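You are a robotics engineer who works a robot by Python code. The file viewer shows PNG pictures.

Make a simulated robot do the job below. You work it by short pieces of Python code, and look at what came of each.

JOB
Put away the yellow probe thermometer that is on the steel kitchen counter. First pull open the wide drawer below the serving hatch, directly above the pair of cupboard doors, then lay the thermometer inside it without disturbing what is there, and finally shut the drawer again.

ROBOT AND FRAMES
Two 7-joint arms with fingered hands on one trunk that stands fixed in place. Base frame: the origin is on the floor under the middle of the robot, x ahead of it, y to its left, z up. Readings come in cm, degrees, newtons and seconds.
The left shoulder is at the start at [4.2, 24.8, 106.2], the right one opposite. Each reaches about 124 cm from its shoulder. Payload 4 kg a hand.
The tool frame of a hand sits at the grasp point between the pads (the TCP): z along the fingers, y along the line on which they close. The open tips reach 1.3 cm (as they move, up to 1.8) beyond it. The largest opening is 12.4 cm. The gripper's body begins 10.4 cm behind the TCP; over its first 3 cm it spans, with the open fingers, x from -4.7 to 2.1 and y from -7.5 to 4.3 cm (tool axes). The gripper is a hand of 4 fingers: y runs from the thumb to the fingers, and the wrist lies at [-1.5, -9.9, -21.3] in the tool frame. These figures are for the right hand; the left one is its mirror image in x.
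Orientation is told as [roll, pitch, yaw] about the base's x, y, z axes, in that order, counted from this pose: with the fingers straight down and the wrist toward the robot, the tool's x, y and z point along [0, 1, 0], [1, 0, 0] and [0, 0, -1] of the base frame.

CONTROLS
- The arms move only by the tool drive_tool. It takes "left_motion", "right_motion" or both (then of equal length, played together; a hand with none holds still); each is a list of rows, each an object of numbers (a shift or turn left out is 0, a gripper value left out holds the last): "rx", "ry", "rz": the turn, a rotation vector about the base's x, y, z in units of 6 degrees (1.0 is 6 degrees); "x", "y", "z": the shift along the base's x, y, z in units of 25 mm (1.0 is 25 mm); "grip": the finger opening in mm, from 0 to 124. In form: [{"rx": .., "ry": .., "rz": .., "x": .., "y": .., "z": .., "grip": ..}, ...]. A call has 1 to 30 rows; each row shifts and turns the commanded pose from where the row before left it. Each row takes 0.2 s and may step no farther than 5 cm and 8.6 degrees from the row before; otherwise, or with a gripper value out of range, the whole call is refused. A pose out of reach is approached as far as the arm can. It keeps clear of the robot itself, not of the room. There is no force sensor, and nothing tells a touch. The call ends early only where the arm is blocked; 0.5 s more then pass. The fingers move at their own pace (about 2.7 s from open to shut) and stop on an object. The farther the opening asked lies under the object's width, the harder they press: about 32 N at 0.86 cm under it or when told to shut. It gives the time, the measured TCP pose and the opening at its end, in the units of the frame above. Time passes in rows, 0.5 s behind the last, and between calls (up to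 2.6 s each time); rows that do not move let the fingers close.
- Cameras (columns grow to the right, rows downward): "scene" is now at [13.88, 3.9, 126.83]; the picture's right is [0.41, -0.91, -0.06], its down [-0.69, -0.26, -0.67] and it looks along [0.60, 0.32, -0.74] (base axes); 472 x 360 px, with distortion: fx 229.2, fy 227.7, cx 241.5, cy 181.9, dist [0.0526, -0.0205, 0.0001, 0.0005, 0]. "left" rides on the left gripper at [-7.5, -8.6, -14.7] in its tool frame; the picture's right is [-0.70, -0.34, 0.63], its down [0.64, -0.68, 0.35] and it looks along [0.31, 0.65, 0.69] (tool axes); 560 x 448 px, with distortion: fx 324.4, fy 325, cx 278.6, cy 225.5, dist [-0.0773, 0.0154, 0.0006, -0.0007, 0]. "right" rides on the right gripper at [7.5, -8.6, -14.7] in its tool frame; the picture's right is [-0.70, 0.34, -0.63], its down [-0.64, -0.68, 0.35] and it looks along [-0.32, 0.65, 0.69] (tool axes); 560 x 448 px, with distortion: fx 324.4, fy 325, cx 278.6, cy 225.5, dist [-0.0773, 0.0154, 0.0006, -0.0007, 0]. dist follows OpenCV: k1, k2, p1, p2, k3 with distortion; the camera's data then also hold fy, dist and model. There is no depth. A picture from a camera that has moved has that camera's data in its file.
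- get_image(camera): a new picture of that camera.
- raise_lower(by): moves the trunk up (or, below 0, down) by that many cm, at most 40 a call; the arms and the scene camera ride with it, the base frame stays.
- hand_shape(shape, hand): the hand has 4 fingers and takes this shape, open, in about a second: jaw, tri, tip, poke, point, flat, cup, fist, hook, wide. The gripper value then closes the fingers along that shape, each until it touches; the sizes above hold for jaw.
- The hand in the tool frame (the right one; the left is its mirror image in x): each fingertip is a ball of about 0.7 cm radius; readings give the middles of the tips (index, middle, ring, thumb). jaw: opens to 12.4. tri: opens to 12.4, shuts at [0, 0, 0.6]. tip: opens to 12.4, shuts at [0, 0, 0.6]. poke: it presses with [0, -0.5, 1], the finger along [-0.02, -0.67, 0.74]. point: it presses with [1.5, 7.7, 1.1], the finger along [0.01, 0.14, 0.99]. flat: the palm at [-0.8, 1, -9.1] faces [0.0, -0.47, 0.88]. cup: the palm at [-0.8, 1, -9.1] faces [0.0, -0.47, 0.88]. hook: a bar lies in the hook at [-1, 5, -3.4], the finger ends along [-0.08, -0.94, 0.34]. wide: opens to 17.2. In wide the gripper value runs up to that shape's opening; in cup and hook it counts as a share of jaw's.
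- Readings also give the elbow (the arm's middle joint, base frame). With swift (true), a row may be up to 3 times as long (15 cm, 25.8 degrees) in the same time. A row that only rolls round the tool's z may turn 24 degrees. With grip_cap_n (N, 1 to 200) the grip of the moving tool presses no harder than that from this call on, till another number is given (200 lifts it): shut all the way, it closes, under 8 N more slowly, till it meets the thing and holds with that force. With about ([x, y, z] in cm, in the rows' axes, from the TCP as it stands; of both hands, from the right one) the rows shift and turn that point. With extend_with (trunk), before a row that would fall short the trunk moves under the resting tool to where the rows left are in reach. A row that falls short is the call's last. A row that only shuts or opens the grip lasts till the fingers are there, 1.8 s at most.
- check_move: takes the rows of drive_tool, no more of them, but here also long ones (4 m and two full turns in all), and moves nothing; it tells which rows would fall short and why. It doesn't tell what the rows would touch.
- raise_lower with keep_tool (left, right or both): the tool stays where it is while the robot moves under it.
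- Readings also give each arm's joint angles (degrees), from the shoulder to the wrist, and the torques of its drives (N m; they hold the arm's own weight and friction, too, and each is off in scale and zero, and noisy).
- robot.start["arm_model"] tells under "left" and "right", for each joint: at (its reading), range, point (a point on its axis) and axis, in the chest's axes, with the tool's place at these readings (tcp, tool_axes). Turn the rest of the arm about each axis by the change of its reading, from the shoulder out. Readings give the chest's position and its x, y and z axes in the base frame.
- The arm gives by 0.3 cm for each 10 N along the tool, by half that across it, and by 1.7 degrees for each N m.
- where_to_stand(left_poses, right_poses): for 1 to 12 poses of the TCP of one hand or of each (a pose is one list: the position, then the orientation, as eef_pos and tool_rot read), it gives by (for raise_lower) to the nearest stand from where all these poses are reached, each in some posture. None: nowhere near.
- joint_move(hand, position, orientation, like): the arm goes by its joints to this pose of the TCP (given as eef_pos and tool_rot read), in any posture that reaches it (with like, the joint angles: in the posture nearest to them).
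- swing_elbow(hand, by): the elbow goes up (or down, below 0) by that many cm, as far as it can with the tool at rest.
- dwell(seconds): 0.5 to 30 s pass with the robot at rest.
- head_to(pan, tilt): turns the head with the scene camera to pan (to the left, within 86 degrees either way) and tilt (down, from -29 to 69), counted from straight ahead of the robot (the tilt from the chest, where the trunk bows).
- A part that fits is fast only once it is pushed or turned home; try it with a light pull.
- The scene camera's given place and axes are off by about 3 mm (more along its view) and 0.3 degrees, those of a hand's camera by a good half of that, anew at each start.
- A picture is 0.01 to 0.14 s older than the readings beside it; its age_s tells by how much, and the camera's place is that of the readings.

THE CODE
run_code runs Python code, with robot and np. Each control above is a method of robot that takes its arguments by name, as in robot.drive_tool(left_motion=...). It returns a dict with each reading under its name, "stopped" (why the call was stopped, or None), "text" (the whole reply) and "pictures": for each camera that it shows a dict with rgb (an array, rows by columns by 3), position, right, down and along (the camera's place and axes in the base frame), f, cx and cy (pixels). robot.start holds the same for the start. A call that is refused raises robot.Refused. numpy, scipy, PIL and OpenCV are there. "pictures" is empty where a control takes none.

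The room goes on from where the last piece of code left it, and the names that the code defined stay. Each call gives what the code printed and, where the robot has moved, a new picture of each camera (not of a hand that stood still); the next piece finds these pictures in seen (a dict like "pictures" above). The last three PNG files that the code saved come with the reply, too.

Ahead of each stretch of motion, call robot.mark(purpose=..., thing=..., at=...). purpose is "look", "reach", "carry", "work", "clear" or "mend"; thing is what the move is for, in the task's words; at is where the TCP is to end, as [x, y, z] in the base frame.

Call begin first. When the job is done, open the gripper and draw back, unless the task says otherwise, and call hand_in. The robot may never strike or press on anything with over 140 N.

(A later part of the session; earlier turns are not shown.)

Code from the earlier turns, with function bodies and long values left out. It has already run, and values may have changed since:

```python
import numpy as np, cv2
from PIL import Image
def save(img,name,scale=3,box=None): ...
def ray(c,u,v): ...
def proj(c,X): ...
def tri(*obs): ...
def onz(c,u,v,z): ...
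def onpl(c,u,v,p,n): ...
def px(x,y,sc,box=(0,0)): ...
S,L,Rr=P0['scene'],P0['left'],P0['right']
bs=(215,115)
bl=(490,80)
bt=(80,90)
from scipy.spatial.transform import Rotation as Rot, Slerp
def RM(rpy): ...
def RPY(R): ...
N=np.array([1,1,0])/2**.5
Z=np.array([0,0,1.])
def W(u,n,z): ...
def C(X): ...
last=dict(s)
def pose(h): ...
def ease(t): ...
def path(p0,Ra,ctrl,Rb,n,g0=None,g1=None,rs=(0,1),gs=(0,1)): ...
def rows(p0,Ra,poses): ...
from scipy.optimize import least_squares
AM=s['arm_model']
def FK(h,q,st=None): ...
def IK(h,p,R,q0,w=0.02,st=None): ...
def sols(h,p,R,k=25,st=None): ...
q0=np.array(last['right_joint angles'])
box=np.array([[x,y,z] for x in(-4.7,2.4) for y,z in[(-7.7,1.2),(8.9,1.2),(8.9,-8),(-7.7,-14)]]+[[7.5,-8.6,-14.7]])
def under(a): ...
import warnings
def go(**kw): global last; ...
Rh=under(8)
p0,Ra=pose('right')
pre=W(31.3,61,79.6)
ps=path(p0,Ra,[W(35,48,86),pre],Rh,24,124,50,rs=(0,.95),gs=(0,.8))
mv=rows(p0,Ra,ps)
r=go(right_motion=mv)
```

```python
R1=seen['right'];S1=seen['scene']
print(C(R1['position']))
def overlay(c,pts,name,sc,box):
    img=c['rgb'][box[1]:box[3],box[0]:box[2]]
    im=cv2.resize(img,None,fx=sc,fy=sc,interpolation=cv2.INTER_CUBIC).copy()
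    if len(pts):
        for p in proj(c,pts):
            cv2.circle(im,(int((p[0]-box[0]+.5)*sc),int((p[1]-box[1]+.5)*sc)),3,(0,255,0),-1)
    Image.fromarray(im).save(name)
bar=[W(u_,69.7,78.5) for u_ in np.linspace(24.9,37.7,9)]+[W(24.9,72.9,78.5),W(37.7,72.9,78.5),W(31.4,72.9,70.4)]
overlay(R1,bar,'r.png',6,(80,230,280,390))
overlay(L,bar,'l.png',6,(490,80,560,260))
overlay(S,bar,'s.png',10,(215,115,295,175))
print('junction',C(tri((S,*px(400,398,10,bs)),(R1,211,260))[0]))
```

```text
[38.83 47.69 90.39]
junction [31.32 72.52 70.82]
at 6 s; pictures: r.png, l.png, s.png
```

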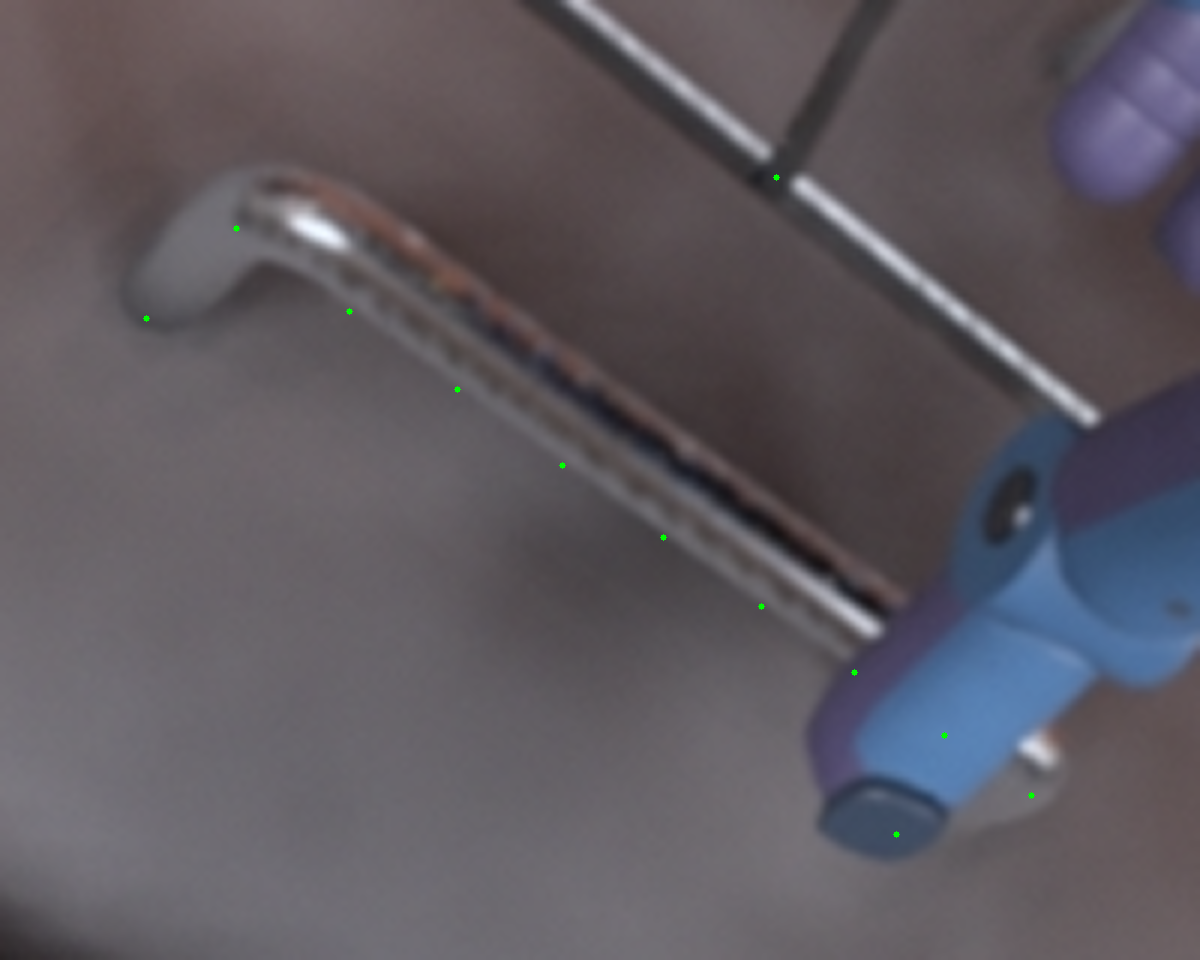

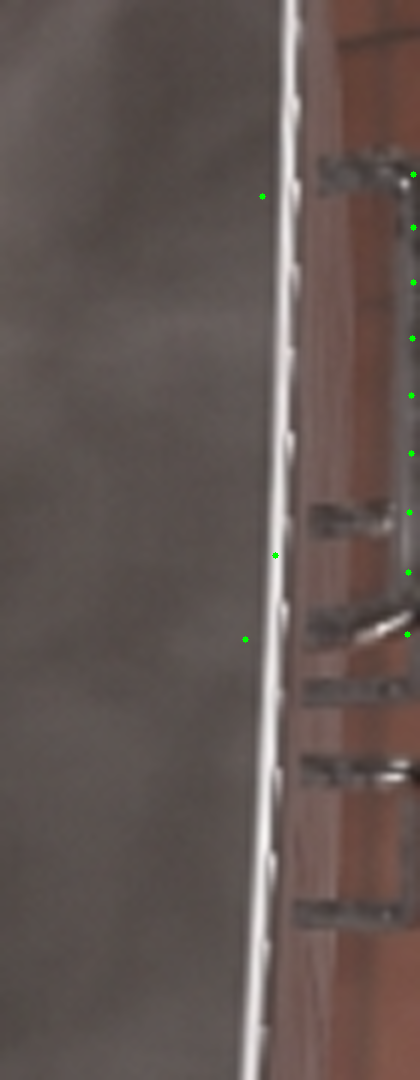

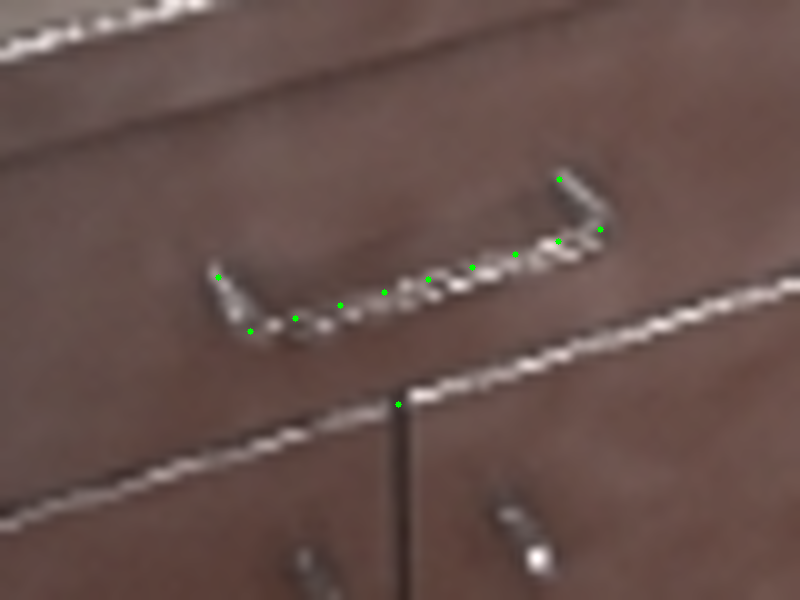

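```python
b1=(80,230)
for nn in(69.2,69.6,70):
    print(nn,[C(onpl(R1,*px(x,y,6,b1),W(0,nn,0),N)) for x,y in[(430,297),(600,420),(800,572)]], C(onpl(S,*px(430,290,10,bs),W(0,nn,0),N)))
print('L bar',C(onz(L,*px(414,400,6,bl),78)),C(onz(L,*px(395,400,6,bl),78)))
print('base',C(onpl(R1,*px(165,287,6,b1),W(0,72.8,0),N)))
print('edges',C(onpl(R1,*px(600,370,6,b1),W(0,69.6,0),N)),C(onpl(R1,*px(600,468,6,b1),W(0,69.6,0),N)))
```

```text
69.2 [array([35.48, 69.2 , 78.01]), array([32.91, 69.2 , 77.99]), array([29.61, 69.2 , 78.07])] [31.15 69.2  78.46]
69.6 [array([35.42, 69.6 , 77.78]), array([32.8 , 69.6 , 77.76]), array([29.44, 69.6 , 77.84])] [31.32 69.6  78.12]
70 [array([35.36, 70.  , 77.55]), array([32.69, 70.  , 77.53]), array([29.27, 70.  , 77.61])] [31.49 70.   77.78]
L bar [31.44 69.66 78.  ] [31.49 70.04 78.  ]
base [37.77 72.8  78.06]
edges [33.13 69.6  77.19] [32.49 69.6  78.29]
at 6 s; pictures: none, as the robot has not moved
```

```python
p0,Ra=pose('right');G=W(31.6,69.9,77.85)
ps=path(p0,Rh,[W(31.6,65,78.0),G],Rh,7,50,38)
mv=rows(p0,Rh,ps)+[dict(grip=0)]
robot.mark(purpose='reach',thing='handle of the wide drawer',at=[float(v) for v in G])
r=go(right_motion=mv)
print(r['right_fingertips'])
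```

```text
rows 7 max step 1.81 max turn 0.0
t 9.9 stopped None
left pos [56.73, 56.51, 116.09] unz [  0.16  80.07 116.09] rot [0.0, 0.1, -0.1] w 12.37 q [69.8, 72.3, -12.1, 111.8, 79.1, -107.6, 25.5] tau [24.95, 12.67, 10.09, -0.74, -0.54, 0.86, 0.08] elbow [20.37, 74.1, 101.27]
right pos [71.83, 27.49, 78.1] unz [31.35 70.23 78.1 ] rot [1.0, 81.9, -133.9] w 0.65 q [64.2, 10.7, -69.8, 105.0, -148.5, 72.4, 37.4] tau [33.59, -2.48, 9.57, 5.31, 0.74, 0.71, 0.03] elbow [47.61, -31.13, 77.88]
chest [0.65, 0.48, 106.36]
[[0.69, 0.34, 0.38], [-0.86, 0.18, 0.32], [-2.5, 0.7, 0.02], [-0.08, -0.97, 0.78]]
at 10 s; pictures: scene, right
```

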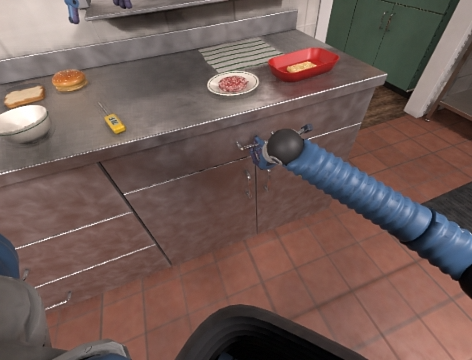

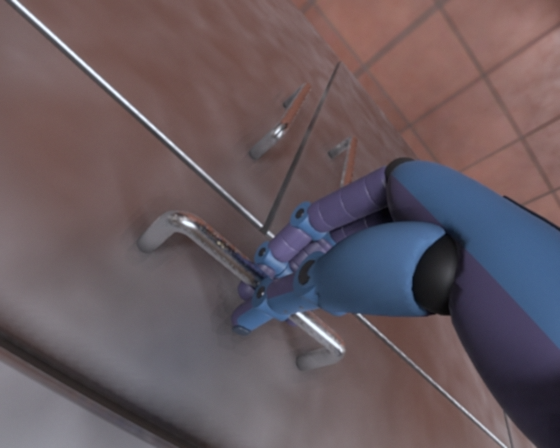

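```python
Gopen=G-26*N
ps=path(G,Rh,[Gopen],Rh,18)
mv=rows(G,Rh,ps)
robot.mark(purpose='work',thing='wide drawer (pull open)',at=[float(v) for v in Gopen])
r=go(right_motion=mv)
print(r['right_fingertips'])
```

```text
rows 18 max step 1.98 max turn 0.0
t 13.9 stopped None
left pos [56.72, 56.5, 116.12] unz [  0.16  80.06 116.12] rot [0.0, 0.1, -0.1] w 12.37 q [69.5, 72.3, -12.1, 111.6, 79.0, -107.3, 25.4] tau [23.87, 12.9, 10.06, -0.8, -0.55, 1.05, 0.1] elbow [20.45, 73.84, 101.21]
right pos [53.32, 8.9, 78.24] unz [31.41 44.   78.24] rot [-0.1, 82.0, -135.1] w 0.4 q [54.8, 32.2, -70.3, 138.6, -153.2, 80.1, 45.3] tau [24.3, 12.89, 8.11, 1.21, 0.02, 2.11, 0.22] elbow [38.15, -49.71, 74.95]
chest [0.56, 0.32, 106.58]
[[0.84, 0.26, 0.33], [-0.92, 0.1, 0.29], [-2.5, 0.7, 0.02], [-0.06, -1.05, 0.91]]
at 14 s; pictures: scene, right
```

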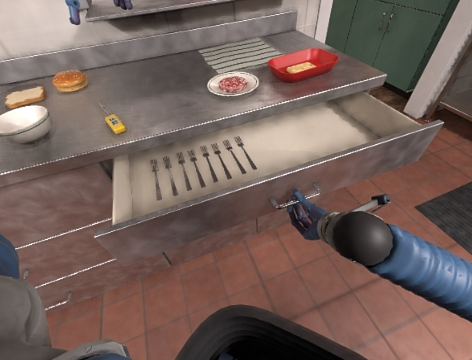

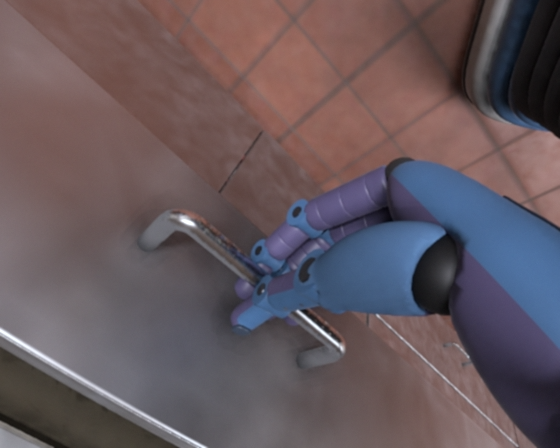

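```python
S2=seen['scene'];R2=seen['right']
L2=robot.get_image(camera='left')['pictures']['left']
b2=(80,70)
overlay(S2,[],'s.png',4,(80,70,460,270))
overlay(S2,[],'s2.png',8,(90,125,270,245))
save(L2['rgb'],'l.png',2)
```

```text
at 14 s; pictures: s.png, s2.png, l.png
```

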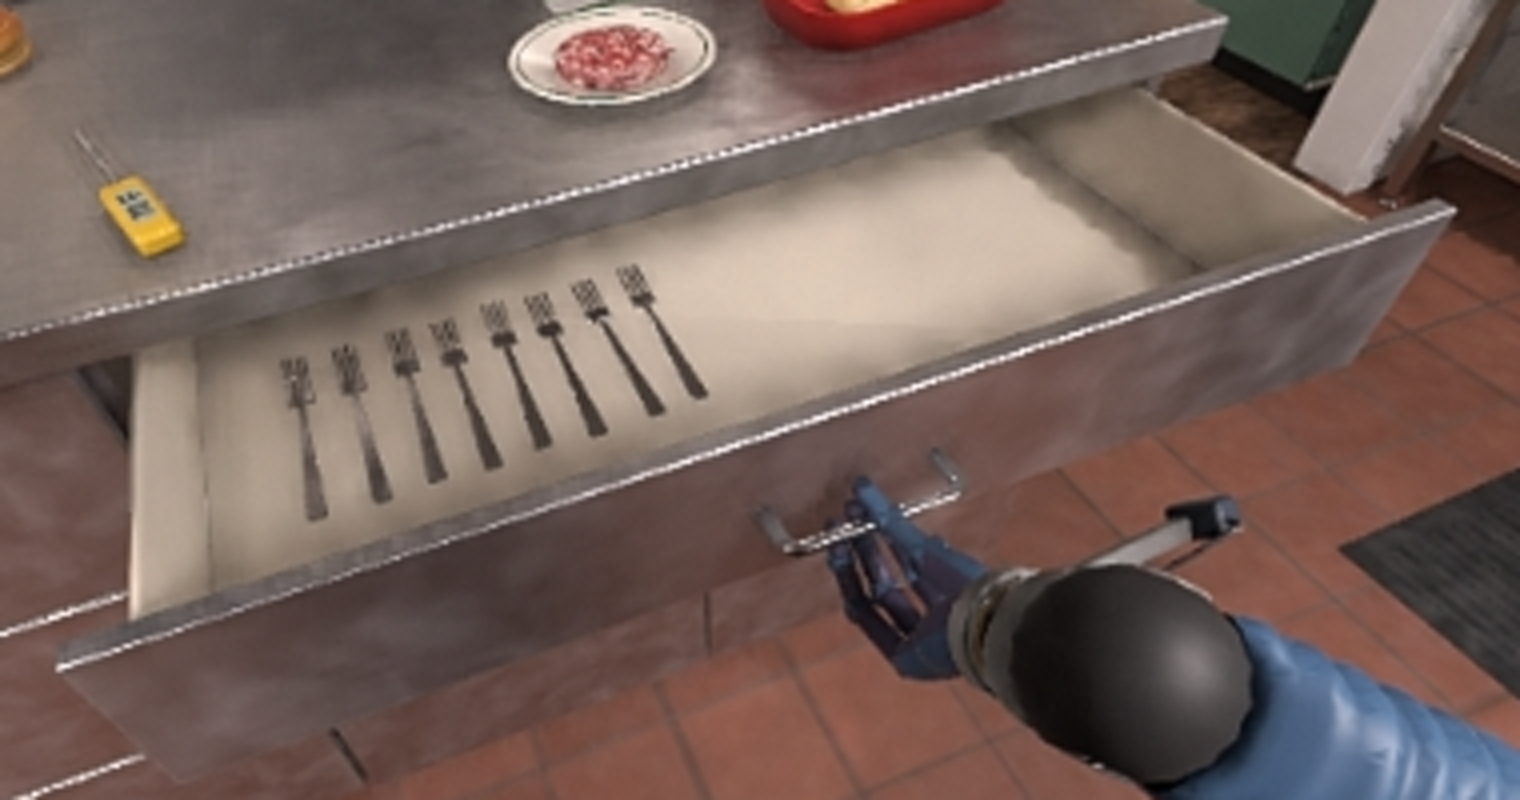

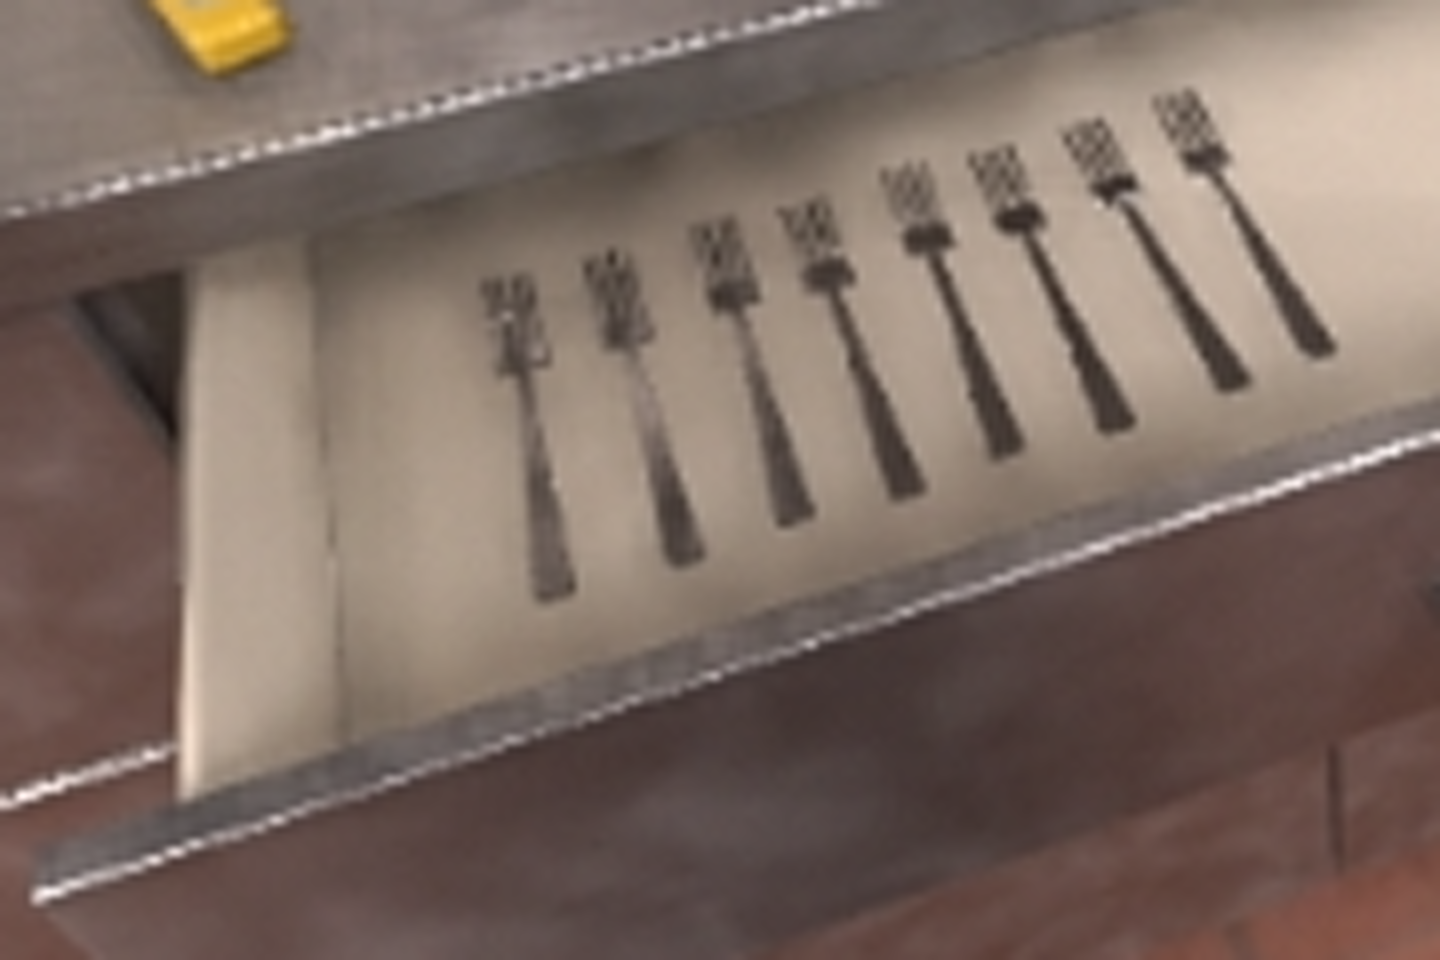

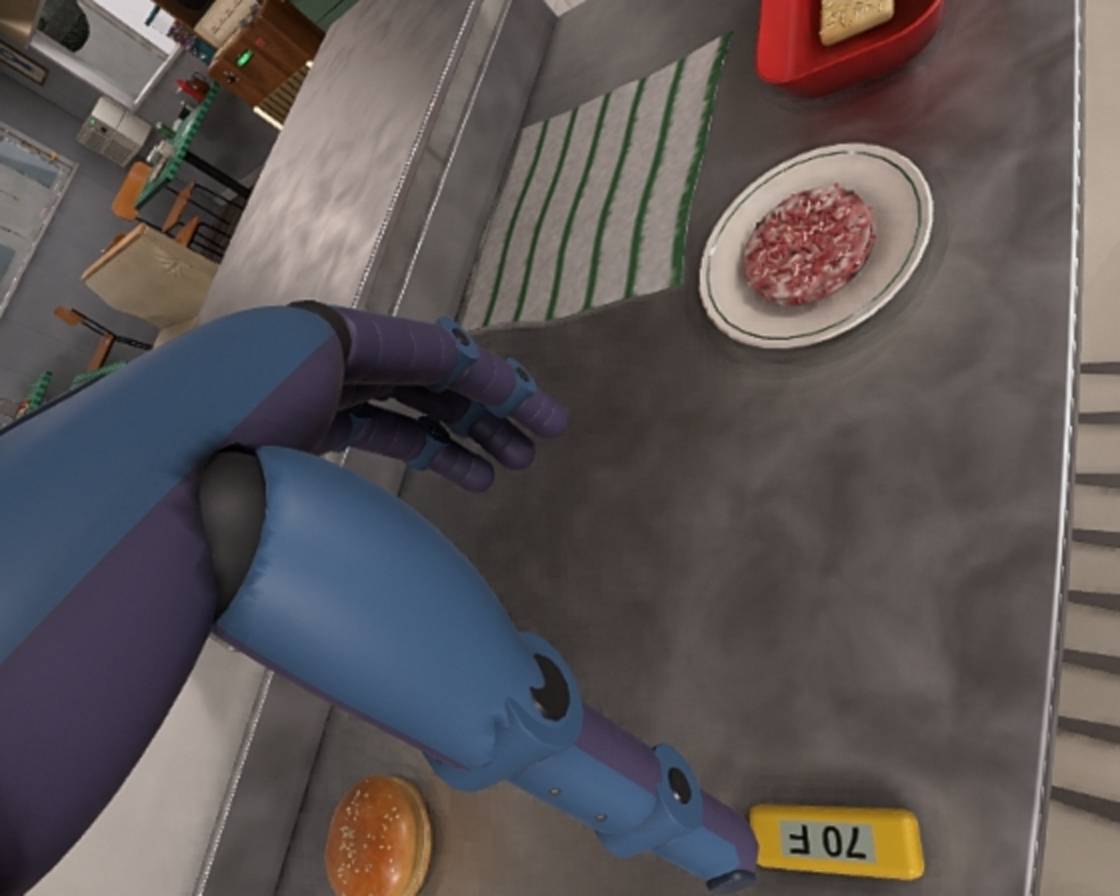

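```python
b3=(90,125)
fn=46.7
print('front top L',C(onpl(S2,*px(35,895,8,b3),W(0,fn,0),N)),'R',C(onpl(S2,*px(1455,210,4,b2),W(0,fn,0),N)))
print('front inner',C(onz(S2,*px(700,632,8,b3),85.3)),C(onz(S2,*px(720,668,8,b3),85.3)))
print('counter lower edge',C(onpl(S2,*px(700,125,8,b3),W(0,71.1,0),N)))
# fork shafts: left camera point vs scene line
lf=[(1100,369),(1098,418),(1096,478),(1094,538),(1090,600),(1086,661),(1082,728),(1078,802)]
sf=[((1225,190),(1320,350)),((1135,220),(1232,385)),((1030,245),(1115,428)),((938,268),(1005,452)),((838,300),(905,492)),((742,325),(795,520)),((630,360),(685,562)),((522,385),(555,598))]
for l,(a,b) in zip(lf,sf):
    o,d1=ray(S2,*px(*a,8,b3));_,d2=ray(S2,*px(*b,8,b3));nn=np.cross(d1,d2)
    X=onpl(L2,*px(*l,2),o,nn);print(C(X),'end',C(onz(S2,*px(*b,8,b3),72.5)))
print('tines',C(onz(S2,*px(1185,95,8,b3),73.5)))
for z in(72,73):
  print('floor corners',z,C(onz(S2,*px(340,650,8,b3),z)),C(onz(S2,*px(1200,268,4,b2),z)),C(onz(S2,*px(1010,125,4,b2),z)))
print('wall tops',C(onz(S2,*px(185,700,8,b3),83)),C(onz(S2,*px(1260,152,4,b2),83)))
```

```text
front top L [-15.32  46.7   85.81] R [78.01 46.7  85.96]
front inner [ 1.99 48.74 85.3 ] [ 2.29 47.21 85.3 ]
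counter lower edge [ 6.32 71.1  86.69]
[27.5  70.69 73.53] end [27.78 64.37 72.5 ]
[22.41 70.63 75.88] end [23.61 63.95 72.5 ]
[17.6  70.57 76.52] end [18.31 63.6  72.5 ]
[13.8  70.56 74.46] end [13.75 64.16 72.5 ]
[ 9.41 70.57 74.2 ] end [ 9.42 63.69 72.5 ]
[ 5.21 70.54 74.17] end [ 5.   64.02 72.5 ]
[ 0.74 70.41 76.  ] end [ 0.55 63.63 72.5 ]
[-3.85 70.3  74.77] end [-4.42 63.86 72.5 ]
tines [28.4  82.46 73.5 ]
floor corners 72 [-12.49  65.09  72.  ] [76.14 61.22 72.  ] [76.88 90.69 72.  ]
floor corners 73 [-12.14  64.13  73.  ] [74.88 60.33 73.  ] [75.6  89.27 73.  ]
wall tops [-13.03  54.46  83.  ] [77.49 61.8  83.  ]
at 14 s; pictures: none, as the robot has not moved
```

```python
T=np.array([50.8,62.5,91.9]);Rt=RM([0,0,-26.4])
p0,Ra=pose('left');preT=T+[0,0,8]
ps=path(p0,Ra,[T+[0,0,16],preT],Rt,10,124,60,gs=(0,.9))
mvL=rows(p0,Ra,ps)
Rp=RM([0,0,45])
ex=[(T,Rt,None),(T+[0,0,7],Rt,None),(W(15,64,99),RM([0,0,5]),None),(W(35,61,98),RM([0,0,30]),None),(W(51,60.5,94),Rp,None),(W(51,60.5,84),Rp,None),(W(51,60.5,73.5),Rp,None),(W(51,60.5,98),Rp,None)]
print(robot.check_move(left_motion=mvL+rows(preT,Rt,ex))['text'])
q=np.array(last['left_joint angles'])
for i,(p,R,g) in enumerate(ps+ex):
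    q,e=IK('left',p,R,q)
    if i>=9:print(q.round(0),round(e,2),'elbow',C(FK('left',q)[2][3]).round(0),'wrist',C(FK('left',q)[2][5]).round(0))
print('right',C(FK('right',last['right_joint angles'])[2][[3,5]]))
```

```text
rows 10 max step 2.55 max turn 3.39
rows 8 max step 28.31 max turn 31.4
every row is in reach
left fingertips at the last pose, as now bent (base frame): [[84.3, 10.9, 97.8], [83.1, 12.1, 97.8], [81.9, 13.4, 98.3], [74.0, 1.7, 98.2]]
[  24.   59.   32.  115.   83. -108.   -9.] 0.0 elbow [-40.  59.  83.] wrist [-18.  78. 121.]
[  16.   53.   35.  117.   77. -106.  -14.] 0.01 elbow [-40.  55.  77.] wrist [-18.  78. 113.]
[  23.   59.   33.  115.   82. -107.  -10.] 0.01 elbow [-40.  59.  82.] wrist [-18.  78. 120.]
[  55.   53.  -14.  135.   59. -115.   50.] 0.17 elbow [-26.  67.  87.] wrist [  7.  57. 120.]
[  92.   43.  -65.  119.   56. -115.   90.] 0.18 elbow [-10.  72. 103.] wrist [ 31.  52. 119.]
[  97.   26.  -78.   97.   54. -115.  105.] 0.04 elbow [  6.  68. 106.] wrist [ 49.  51. 115.]
[  91.   26.  -82.   98.   49. -110.  108.] 0.01 elbow [  5.  68. 101.] wrist [ 50.  51. 105.]
[  86.   26.  -85.   97.   44. -105.  110.] 0.01 elbow [ 4. 68. 96.] wrist [50. 51. 95.]
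[ 102.   26.  -79.   96.   58. -115.  104.] 0.02 elbow [  6.  68. 109.] wrist [ 49.  51. 119.]
right [[61.86 -8.29 75.31]
 [29.8  23.83 91.37]]
at 14 s; pictures: scene
```

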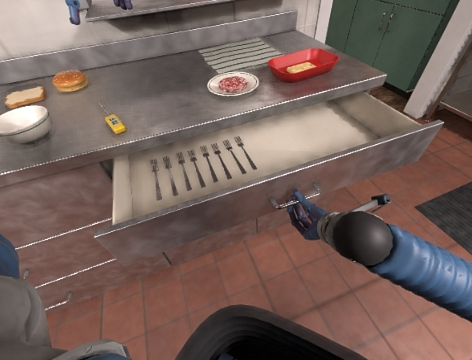

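```python
def IKe(h,p,R,ez,q0):
    rg=np.array(AM[h]['range'])
    def f(q):
        a,b,pts=FK(h,q);return np.r_[a-p,np.degrees(Rot.from_matrix(b@R.T).as_rotvec())*.5,0.3*(pts[3][2]-ez)]
    r=least_squares(f,np.clip(q0,rg[:,0]+.1,rg[:,1]-.1),bounds=(rg[:,0],rg[:,1]));return r.x
def clear(h,q):
    pts=C(FK(h,q)[2]);P=np.r_[np.linspace(pts[1],pts[3],20),np.linspace(pts[3],pts[5],20)]
    dc=np.hypot(np.maximum(71-P[:,1],0),np.maximum(P[:,2]-90.3,0)).min()
    dd=np.sqrt(np.maximum(-15.5-P[:,0],0)**2+np.maximum(46.5-P[:,1],0)**2+np.maximum(P[:,2]-86,0)**2).min()
    return round(dc,1),round(dd,1)
def sim(h,q,poses,w,every=4):
    for i,(p,R,g) in enumerate(poses):
        q,e=IK(h,p,R,q,0.02*np.array(w))
        if i%every==every-1 or i==len(poses)-1:print('  ',C(p).round(0),q.round(0),round(e,2),'elbow',C(FK(h,q)[2][3]).round(0),'clear',clear(h,q))
    return q
PL=W(51,60.5,73.6)
down=path(preT,Rt,[T],Rt,4)
carry=path(T,Rt,[T+[0,0,12],W(30,62,100),W(51,60.5,108),W(51,60.5,84)],Rp,24,rs=(.08,.8))
down2=path(W(51,60.5,84),Rp,[PL],Rp,4)
qs=np.array(last['left_joint angles'])
for ez in(105,115):
    q1=IKe('left',preT,Rt,ez,qs);print('ez',ez,q1.round(0))
    print([ (C(FK('left',qs+(q1-qs)*t)[0]).round(0),clear('left',qs+(q1-qs)*t)) for t in(0,.25,.5,.75,1)])
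    for w in([1]*7,[2,2,1.5,1.5,1,1,1]):
        print(w);sim('left',q1,down+carry+down2,w)
```

```text
ez 105 [113. 101. -84. 115. 103. -73. -11.]
[(array([  0.,  79., 117.]), (np.float64(11.7), np.float64(21.0))), (array([  0.,  79., 115.]), (np.float64(16.5), np.float64(23.9))), (array([ -2.,  80., 112.]), (np.float64(20.0), np.float64(26.0))), (array([ -5.,  80., 107.]), (np.float64(22.1), np.float64(27.4))), (array([ -8.,  80., 100.]), (np.float64(22.2), np.float64(28.1)))]
[1, 1, 1, 1, 1, 1, 1]
   [-8. 80. 92.] [110. 103. -90. 117. 101. -64. -13.] 0.0 elbow [-57.  51. 105.] clear (np.float64(19.6), np.float64(27.2))
   [-4. 78. 97.] [111.  99. -86. 120.  96. -68.   0.] 0.01 elbow [-55.  54. 105.] clear (np.float64(21.7), np.float64(27.9))
   [  8.  73. 100.] [113.  86. -84. 126.  80. -76.  38.] 0.02 elbow [-46.  62. 108.] clear (np.float64(20.2), np.float64(25.9))
   [ 24.  67. 101.] [114.  63. -86. 124.  69. -92.  76.] 0.01 elbow [-28.  70. 113.] clear (np.float64(22.9), np.float64(24.2))
   [ 40.  63. 100.] [ 112.   40.  -89.  111.   67. -104.  101.] 0.01 elbow [ -7.  71. 116.] clear (np.float64(25.3), np.float64(24.8))
   [50. 61. 91.] [ 107.   28.  -93.   99.   63. -105.  112.] 0.0 elbow [  4.  69. 113.] clear (np.float64(22.4), np.float64(23.4))
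   [51. 60. 84.] [ 102.   27.  -96.   98.   59. -102.  114.] 0.0 elbow [  5.  69. 109.] clear (np.float64(18.7), np.float64(19.3))
   [51. 60. 74.] [  96.   26. -100.   97.   54.  -97.  117.] 0.0 elbow [  6.  68. 104.] clear (np.float64(13.2), np.float64(8.9))
[2, 2, 1.5, 1.5, 1, 1, 1]
   [-8. 80. 92.] [110. 103. -91. 117. 100. -64. -13.] 0.0 elbow [-57.  51. 104.] clear (np.float64(19.6), np.float64(27.1))
   [-4. 78. 97.] [112.  99. -86. 120.  96. -68.   0.] 0.01 elbow [-55.  54. 105.] clear (np.float64(21.7), np.float64(27.9))
   [  8.  73. 100.] [113.  86. -84. 126.  80. -76.  38.] 0.02 elbow [-46.  62. 108.] clear (np.float64(20.2), np.float64(25.9))
   [ 24.  67. 101.] [113.  63. -86. 124.  69. -92.  76.] 0.02 elbow [-28.  70. 113.] clear (np.float64(22.8), np.float64(24.2))
   [ 40.  63. 100.] [ 112.   40.  -89.  111.   67. -104.  101.] 0.02 elbow [ -7.  71. 116.] clear (np.float64(25.2), np.float64(24.8))
   [50. 61. 91.] [ 108.   28.  -94.   99.   64. -104.  112.] 0.01 elbow [  4.  69. 113.] clear (np.float64(23.0), np.float64(23.7))
   [51. 60. 84.] [ 104.   27.  -98.   98.   61. -100.  115.] 0.0 elbow [  5.  68. 110.] clear (np.float64(19.9), np.float64(19.3))
   [51. 60. 74.] [  99.   25. -103.   97.   56.  -95.  119.] 0.0 elbow [  6.  68. 106.] clear (np.float64(14.7), np.float64(8.9))
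ez 115 [ 65. 106. -46. 115. 112. -61. -15.]
[(array([  0.,  79., 117.]), (np.float64(11.7), np.float64(21.0))), (array([ -0.,  80., 113.]), (np.float64(15.8), np.float64(23.9))), (array([ -2.,  80., 108.]), (np.float64(20.6), np.float64(26.5))), (array([ -4.,  80., 104.]), (np.float64(26.1), np.float64(28.8))), (array([ -8.,  80., 100.]), (np.float64(28.6), np.float64(30.7)))]
[1, 1, 1, 1, 1, 1, 1]
   [-8. 80. 92.] [ 63. 107. -54. 117. 110. -51. -18.] 0.0 elbow [-57.  50. 115.] clear (np.float64(22.9), np.float64(27.4))
   [-4. 78. 97.] [ 62. 104. -45. 120. 103. -57.  -2.] 0.02 elbow [-55.  52. 114.] clear (np.float64(26.9), np.float64(30.2))
   [  8.  73. 100.] [ 67.  83. -36. 126.  78. -81.  37.] 0.03 elbow [-45.  63. 104.] clear (np.float64(16.3), np.float64(24.2))
   [ 24.  67. 101.] [  81.   55.  -47.  124.   59. -110.   67.] 0.01 elbow [-22.  71.  99.] clear (np.float64(8.6), np.float64(14.4))
   [ 40.  63. 100.] [  98.   38.  -71.  111.   57. -115.   95.] 0.02 elbow [ -5.  72. 107.] clear (np.float64(16.4), np.float64(20.4))
   [50. 61. 91.] [  96.   27.  -80.   99.   53. -114.  106.] 0.0 elbow [  5.  69. 105.] clear (np.float64(14.6), np.float64(18.7))
   [51. 60. 84.] [  92.   27.  -82.   98.   50. -110.  108.] 0.0 elbow [  5.  68. 101.] clear (np.float64(11.1), np.float64(15.1))
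   [51. 60. 74.] [  86.   26.  -86.   97.   45. -104.  111.] 0.0 elbow [ 5. 68. 96.] clear (np.float64(6.6), np.float64(8.9))
[2, 2, 1.5, 1.5, 1, 1, 1]
   [-8. 80. 92.] [ 63. 107. -54. 117. 110. -51. -18.] 0.0 elbow [-57.  50. 115.] clear (np.float64(22.9), np.float64(27.4))
   [-4. 78. 97.] [ 64. 104. -46. 120. 103. -58.  -2.] 0.02 elbow [-55.  52. 114.] clear (np.float64(26.7), np.float64(30.1))
   [  8.  73. 100.] [ 68.  83. -37. 126.  78. -81.  37.] 0.05 elbow [-45.  63. 104.] clear (np.float64(16.3), np.float64(24.3))
   [ 24.  67. 101.] [  79.   54.  -45.  124.   58. -111.   66.] 0.03 elbow [-21.  71.  98.] clear (np.float64(7.7), np.float64(13.4))
   [ 40.  63. 100.] [  98.   38.  -71.  111.   57. -115.   95.] 0.05 elbow [ -5.  72. 107.] clear (np.float64(16.3), np.float64(20.4))
   [50. 61. 91.] [  97.   27.  -80.   99.   54. -113.  107.] 0.0 elbow [  4.  69. 105.] clear (np.float64(15.1), np.float64(19.2))
   [51. 60. 84.] [  94.   27.  -84.   98.   51. -109.  109.] 0.0 elbow [  5.  68. 102.] clear (np.float64(12.2), np.float64(16.2))
   [51. 60. 74.] [  89.   27.  -90.   97.   47. -103.  113.] 0.0 elbow [ 5. 68. 98.] clear (np.float64(8.2), np.float64(8.9))
at 14 s; pictures: none, as the robot has not moved
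```

```python
def show(r):
    global last
    last=dict(r);print('t',r['t'],'stopped',r['stopped'])
    for h in('left','right'):
        print(h,'pos',r[h+'_eef_pos'],'unz',C(r[h+'_eef_pos']),'rot',r[h+'_tool_rot'],'w',r[h+'_width'],'q',r[h+'_joint angles'],'tau',r[h+'_joint torques'],'elbow',C(r[h+'_elbow']))
    print('chest',r['chest position'])
preT=T+[0,0,9]
like=[108,99,-78,115,102,-75,-11]
q1,e=IK('left',preT,Rt,np.array(like,float),0.005);print(q1.round(0),C(FK('left',q1)[2][3]))
robot.mark(purpose='reach',thing='yellow probe thermometer',at=[float(v) for v in T])
r=robot.joint_move(hand='left',position=[float(v) for v in preT],orientation=[0,0,-26.4],like=[float(v) for v in q1])
show(r)
```

```text
[108. 100. -79. 115. 104. -73. -11.] [-55.53  52.82 105.88]
t 17.5 stopped None
left pos [50.81, 62.48, 100.82] unz [ -8.25  80.11 100.82] rot [0.0, 0.0, -26.3] w 12.37 q [103.8, 100.8, -74.3, 115.2, 104.7, -72.5, -10.6] tau [9.46, -2.29, 14.41, -2.12, -0.06, 0.96, 0.14] elbow [-55.75  52.62 106.99]
right pos [53.44, 8.89, 78.39] unz [31.5  44.07 78.39] rot [-0.5, 82.0, -135.5] w 0.36 q [55.1, 32.3, -70.4, 138.6, -152.8, 80.0, 45.5] tau [21.89, 10.21, 4.98, 0.97, 1.0, 1.73, 0.02] elbow [62.13 -8.31 75.44]
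chest [0.43, 0.42, 106.5]
at 18 s; pictures: scene, left
```

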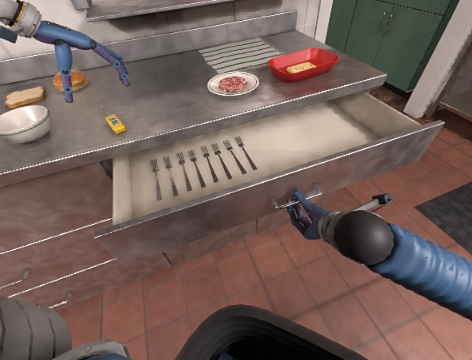

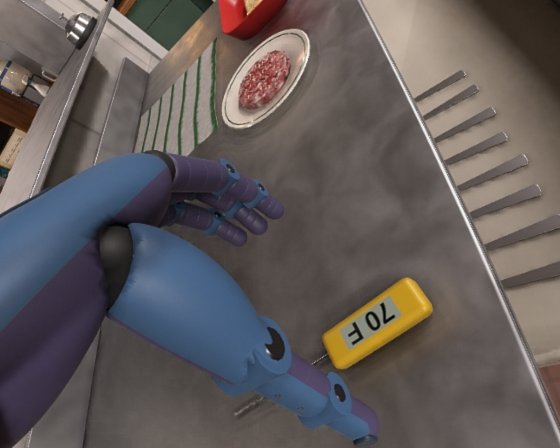

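```python
L3=seen['left'];S3=seen['scene']
print(C(L3['position']))
overlay(L3,[],'l3.png',6,(225,260,445,430))
overlay(L2,[],'l2.png',10,(365,390,475,448))
overlay(L3,[],'l4.png',5,(400,50,560,300))
```

```text
[-14.    70.22 115.62]
at 18 s; pictures: l3.png, l2.png, l4.png
```

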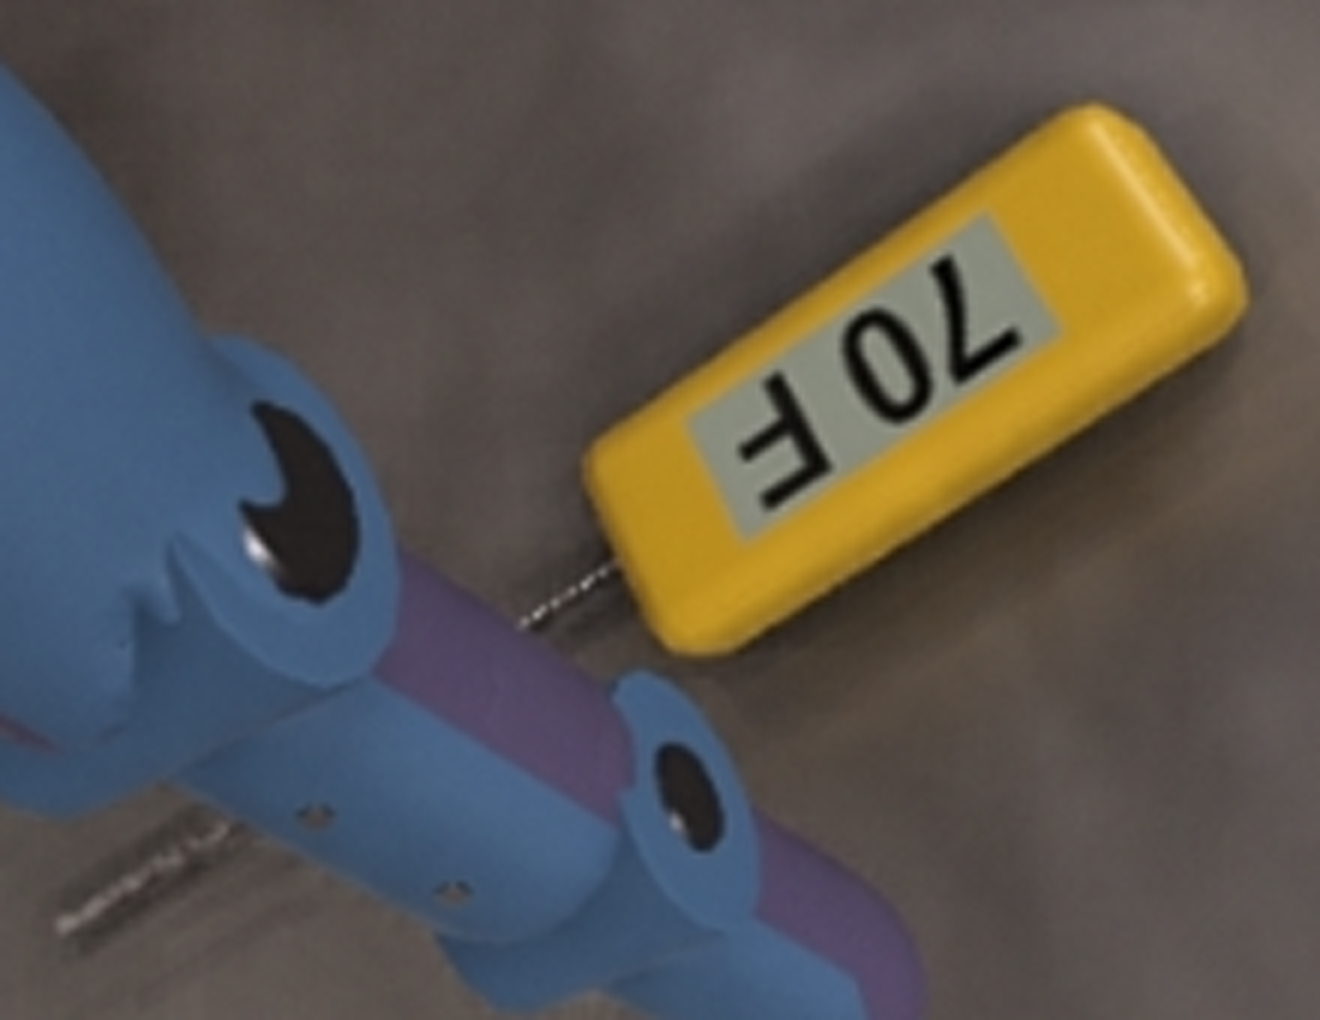

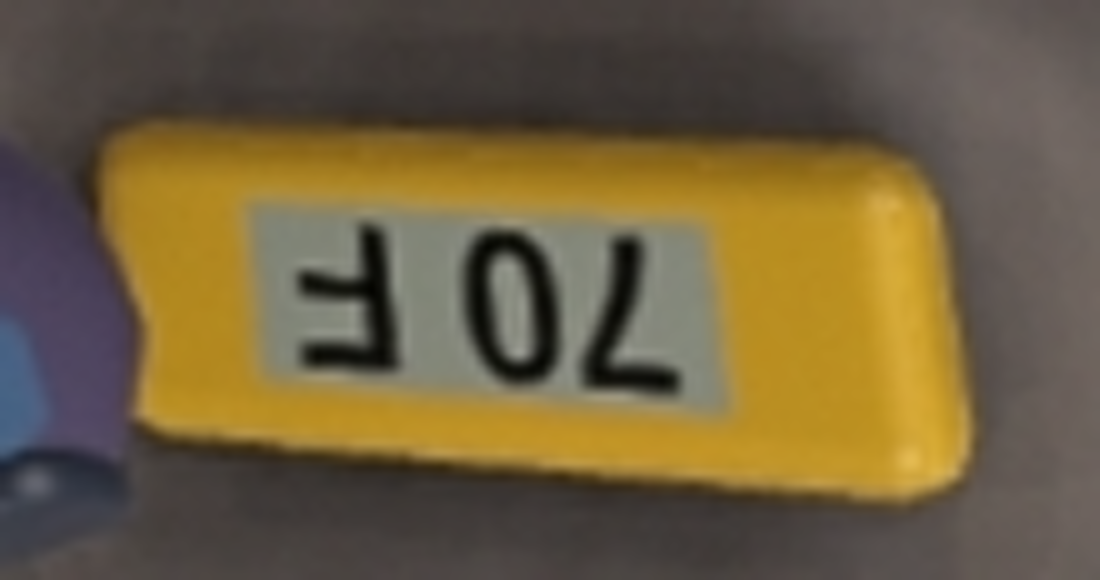

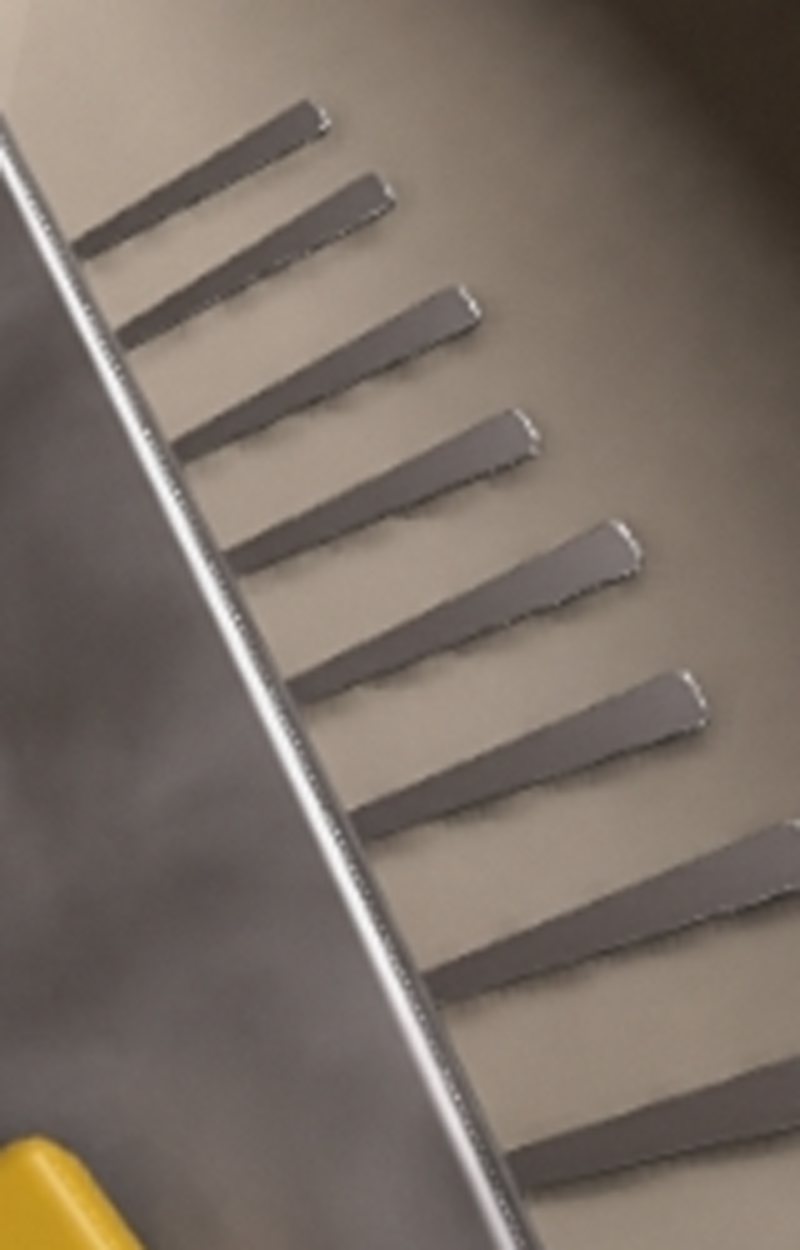

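```python
o3=(225,260);o2=(365,390);o4=(400,50)
D=[]
for a,b in zip([(685,415),(988,211),(1062,331),(748,545)],[(245,201),(707,222),(733,416),(266,380)]):
    X,e=tri((L3,*px(*a,6,o3)),(L2,*px(*b,10,o2)));D.append(X);print(X,e)
D=np.array(D);d=(D[0]+D[3]-D[1]-D[2]);print('centre',D.mean(0),np.degrees(np.arctan2(d[1],d[0])))
print('with scene',tri((L3,*px(870,375,6,o3)),(L2,*px(487,304,10,o2)),(S,*px(392,377,12,bt))))
print('tip',tri((L3,*px(62,922,6,o3)),(S,*px(213,150,12,bt))))
for a,b in zip([(322,113),(388,188),(473,302),(533,430),(635,545),(700,696)],[(1322,355),(1236,389),(1118,432),(1008,457),(908,497),(797,523)]):
    X,e=tri((L3,*px(*a,5,o4)),(S2,*px(*b,8,b3)));print('fork end',C(X),e)
# outline of the body
def boxpts(c,yaw,l,w,z0,z1):
    a=np.array([np.cos(np.radians(yaw)),np.sin(np.radians(yaw)),0]);b=np.array([-a[1],a[0],0])
    return [np.array([c[0],c[1],z])+a*i*l/2+b*j*w/2 for z in(z0,z1) for i in(-1,-.5,0,.5,1) for j in(-1,1)]
overlay(L3,boxpts([50.7,62.45],63.6,9,3.2,90.2,92.0),'l3.png',6,(300,260,445,390))
```

```text
[52.87 64.56 91.79] [0.11, 0.11]
[50.58 60.16 91.67] [0.1, 0.1]
[48.99 60.98 91.74] [0.08, 0.08]
[51.3  65.46 91.53] [0.07, 0.07]
centre [50.94 62.79 91.68] 62.61502941878618
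with scene (array([50.63, 62.71, 92.14]), [0.12, 0.29, 0.35])
tip (array([57.71, 76.73, 91.82]), [0.12, 0.12])
fork end [27.51 63.48 73.08] [0.01, 0.01]
fork end [23.53 63.15 73.06] [0.02, 0.02]
fork end [18.35 62.95 73.01] [0.11, 0.11]
fork end [13.79 63.43 73.  ] [0.08, 0.08]
fork end [ 9.49 62.93 73.02] [0.06, 0.06]
fork end [ 5.13 63.46 72.97] [0.09, 0.09]
at 18 s; pictures: l3.png
```

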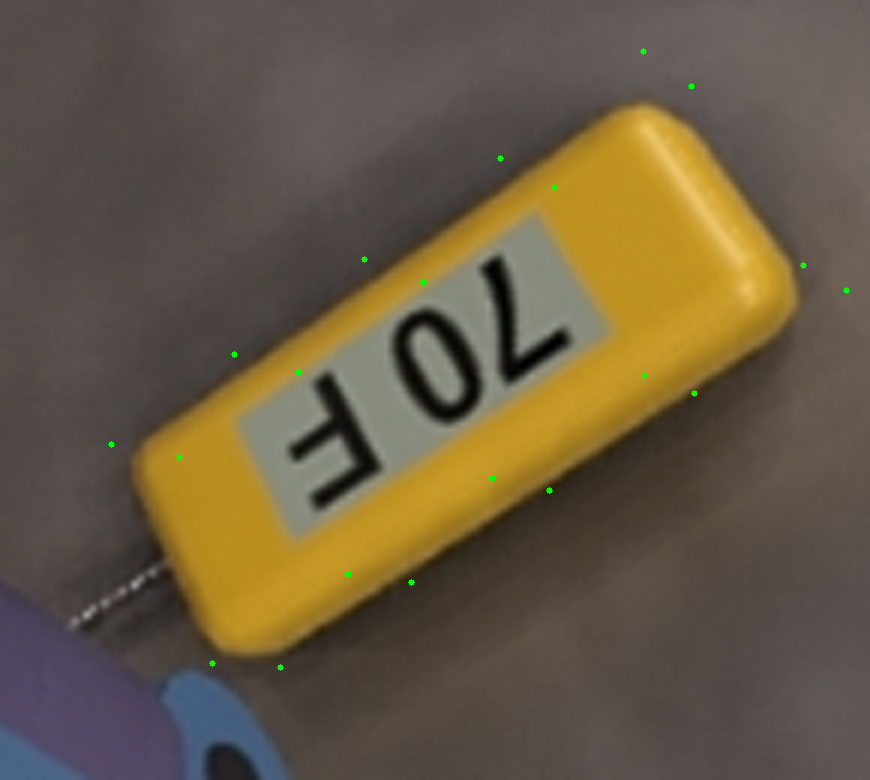

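```python
T=np.array([50.75,62.6,91.7]);Rt=RM([0,0,-27.1])
p0,Ra=pose('left')
ps=path(p0,Ra,[T+[0,0,4],T],Rt,10,124,48,gs=(0,.7))
mv=rows(p0,Ra,ps)+[dict(grip=0)]
robot.mark(purpose='reach',thing='yellow probe thermometer',at=[float(v) for v in T])
r=robot.drive_tool(left_motion=mv,grip_cap_n=15);show(r);print(r['left_fingertips'])
```

```text
rows 10 max step 1.24 max turn 0.1
t 20.9 stopped None
left pos [50.73, 62.6, 91.83] unz [-8.39 80.14 91.83] rot [0.0, 0.1, -27.2] w 3.26 q [98.0, 103.6, -80.3, 117.3, 103.2, -61.8, -14.9] tau [8.69, 0.39, 14.97, -0.81, 0.0, 0.91, 0.16] elbow [-57.26  50.76 107.34]
right pos [53.44, 8.88, 78.39] unz [31.51 44.07 78.39] rot [-0.1, 82.0, -135.0] w 0.37 q [55.2, 32.3, -70.4, 138.6, -152.9, 80.0, 45.5] tau [21.95, 10.11, 5.42, 1.18, 0.89, 1.54, 0.07] elbow [62.13 -8.31 75.44]
chest [0.42, 0.41, 106.5]
[[-0.83, 2.38, 0.47], [0.82, 2.39, 0.55], [2.48, 2.17, -0.02], [0.04, -2.18, 0.8]]
at 21 s; pictures: scene, left
```

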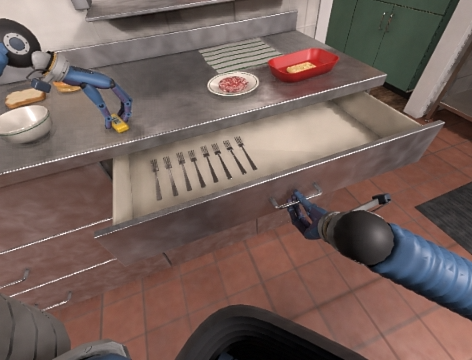

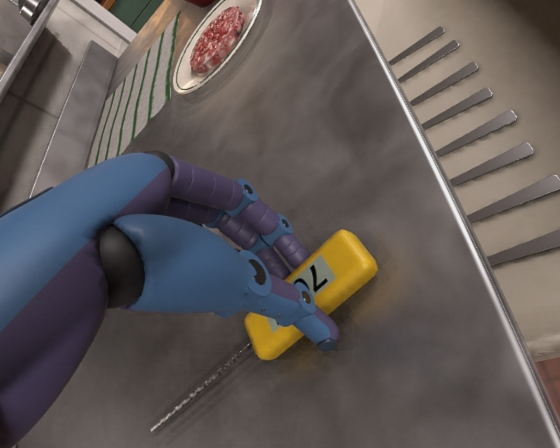

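```python
L4=seen['left']
Rp=RM([0,0,45]);prePL=W(51,60.5,83)
carry=path(T,Rt,[T+[0,0,13],W(10,68,99),W(50,59,103),W(51,60.5,101),prePL],Rp,24,rs=(.15,.75))
mv=rows(T,Rt,carry)
for i,(p,R,g) in enumerate(carry):
    if i%2: print(C(p),'tip',C(p+R@np.array([16,0,.7])),RPY(R)[2].round(0))
print(robot.check_move(left_motion=mv+rows(prePL,Rp,[(W(51,60.5,74),Rp,None)]))['text'])
sim('left',np.array(last['left_joint angles']),carry+path(prePL,Rp,[W(51,60.5,74)],Rp,4),[2,2,1.5,1.5,1,1,1],3)
```

```text
rows 24 max step 4.48 max turn 6.49
[-7.95 79.89 94.42] tip [-12.87  95.11  93.72] -27.0
[-4.99 78.27 97.73] tip [-10.14  93.41  97.03] -26.0
[ 0.59 75.62 99.56] tip [-6.4  90.02 98.86] -19.0
[  7.63  72.68 100.44] tip [-1.85 85.57 99.74] -9.0
[ 15.59  69.72 100.8 ] tip [  3.56  80.27 100.1 ] 4.0
[ 24.04  66.9  100.8 ] tip [  9.96  74.48 100.1 ] 17.0
[ 32.57  64.36 100.38] tip [17.21 68.81 99.68] 29.0
[40.72 62.25 99.2 ] tip [24.81 64.   98.5 ] 39.0
[47.55 60.83 96.15] tip [31.55 60.83 95.45] 45.0
[50.55 60.46 90.59] tip [34.55 60.46 89.89] 45.0
[50.98 60.49 85.79] tip [34.98 60.49 85.09] 45.0
[51.  60.5 83. ] tip [35.  60.5 82.3] 45.0
rows 1 max step 9.0 max turn 0.0
every row is in reach
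left fingertips at the last pose, as now bent (base frame): [[81.1, 7.8, 73.6], [79.8, 9.0, 73.6], [78.6, 10.0, 74.1], [77.3, 5.2, 73.3]]
   [-7. 79. 96.] [ 99. 101. -77. 117. 103. -66. -11.] 0.01 elbow [-56.  52. 107.] clear (np.float64(22.5), np.float64(28.8))
   [  1.  76. 100.] [101.  95. -73. 122.  94. -69.  10.] 0.02 elbow [-52.  57. 107.] clear (np.float64(22.1), np.float64(27.5))
   [ 12.  71. 101.] [102.  81. -72. 127.  78. -79.  44.] 0.03 elbow [-43.  64. 108.] clear (np.float64(18.7), np.float64(24.8))
   [ 24.  67. 101.] [103.  62. -75. 125.  66. -96.  74.] 0.03 elbow [-27.  71. 109.] clear (np.float64(18.9), np.float64(22.2))
   [ 37.  63. 100.] [ 104.   43.  -78.  114.   62. -110.   96.] 0.02 elbow [-10.  72. 110.] clear (np.float64(20.0), np.float64(22.2))
   [48. 61. 96.] [ 103.   30.  -82.  101.   60. -113.  107.] 0.01 elbow [  2.  69. 110.] clear (np.float64(19.6), np.float64(22.1))
   [51. 60. 88.] [  99.   27.  -87.   98.   56. -108.  110.] 0.0 elbow [  5.  69. 107.] clear (np.float64(16.5), np.float64(20.4))
   [51. 60. 83.] [  97.   27.  -90.   98.   54. -105.  112.] 0.0 elbow [  5.  69. 105.] clear (np.float64(14.5), np.float64(18.3))
   [51. 60. 76.] [  93.   26.  -93.   97.   51. -101.  114.] 0.0 elbow [  5.  68. 102.] clear (np.float64(11.5), np.float64(10.9))
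   [51. 60. 74.] [  93.   26.  -94.   97.   51. -100.  115.] 0.0 elbow [  5.  68. 101.] clear (np.float64(10.9), np.float64(9.3))
at 21 s; pictures: scene
```

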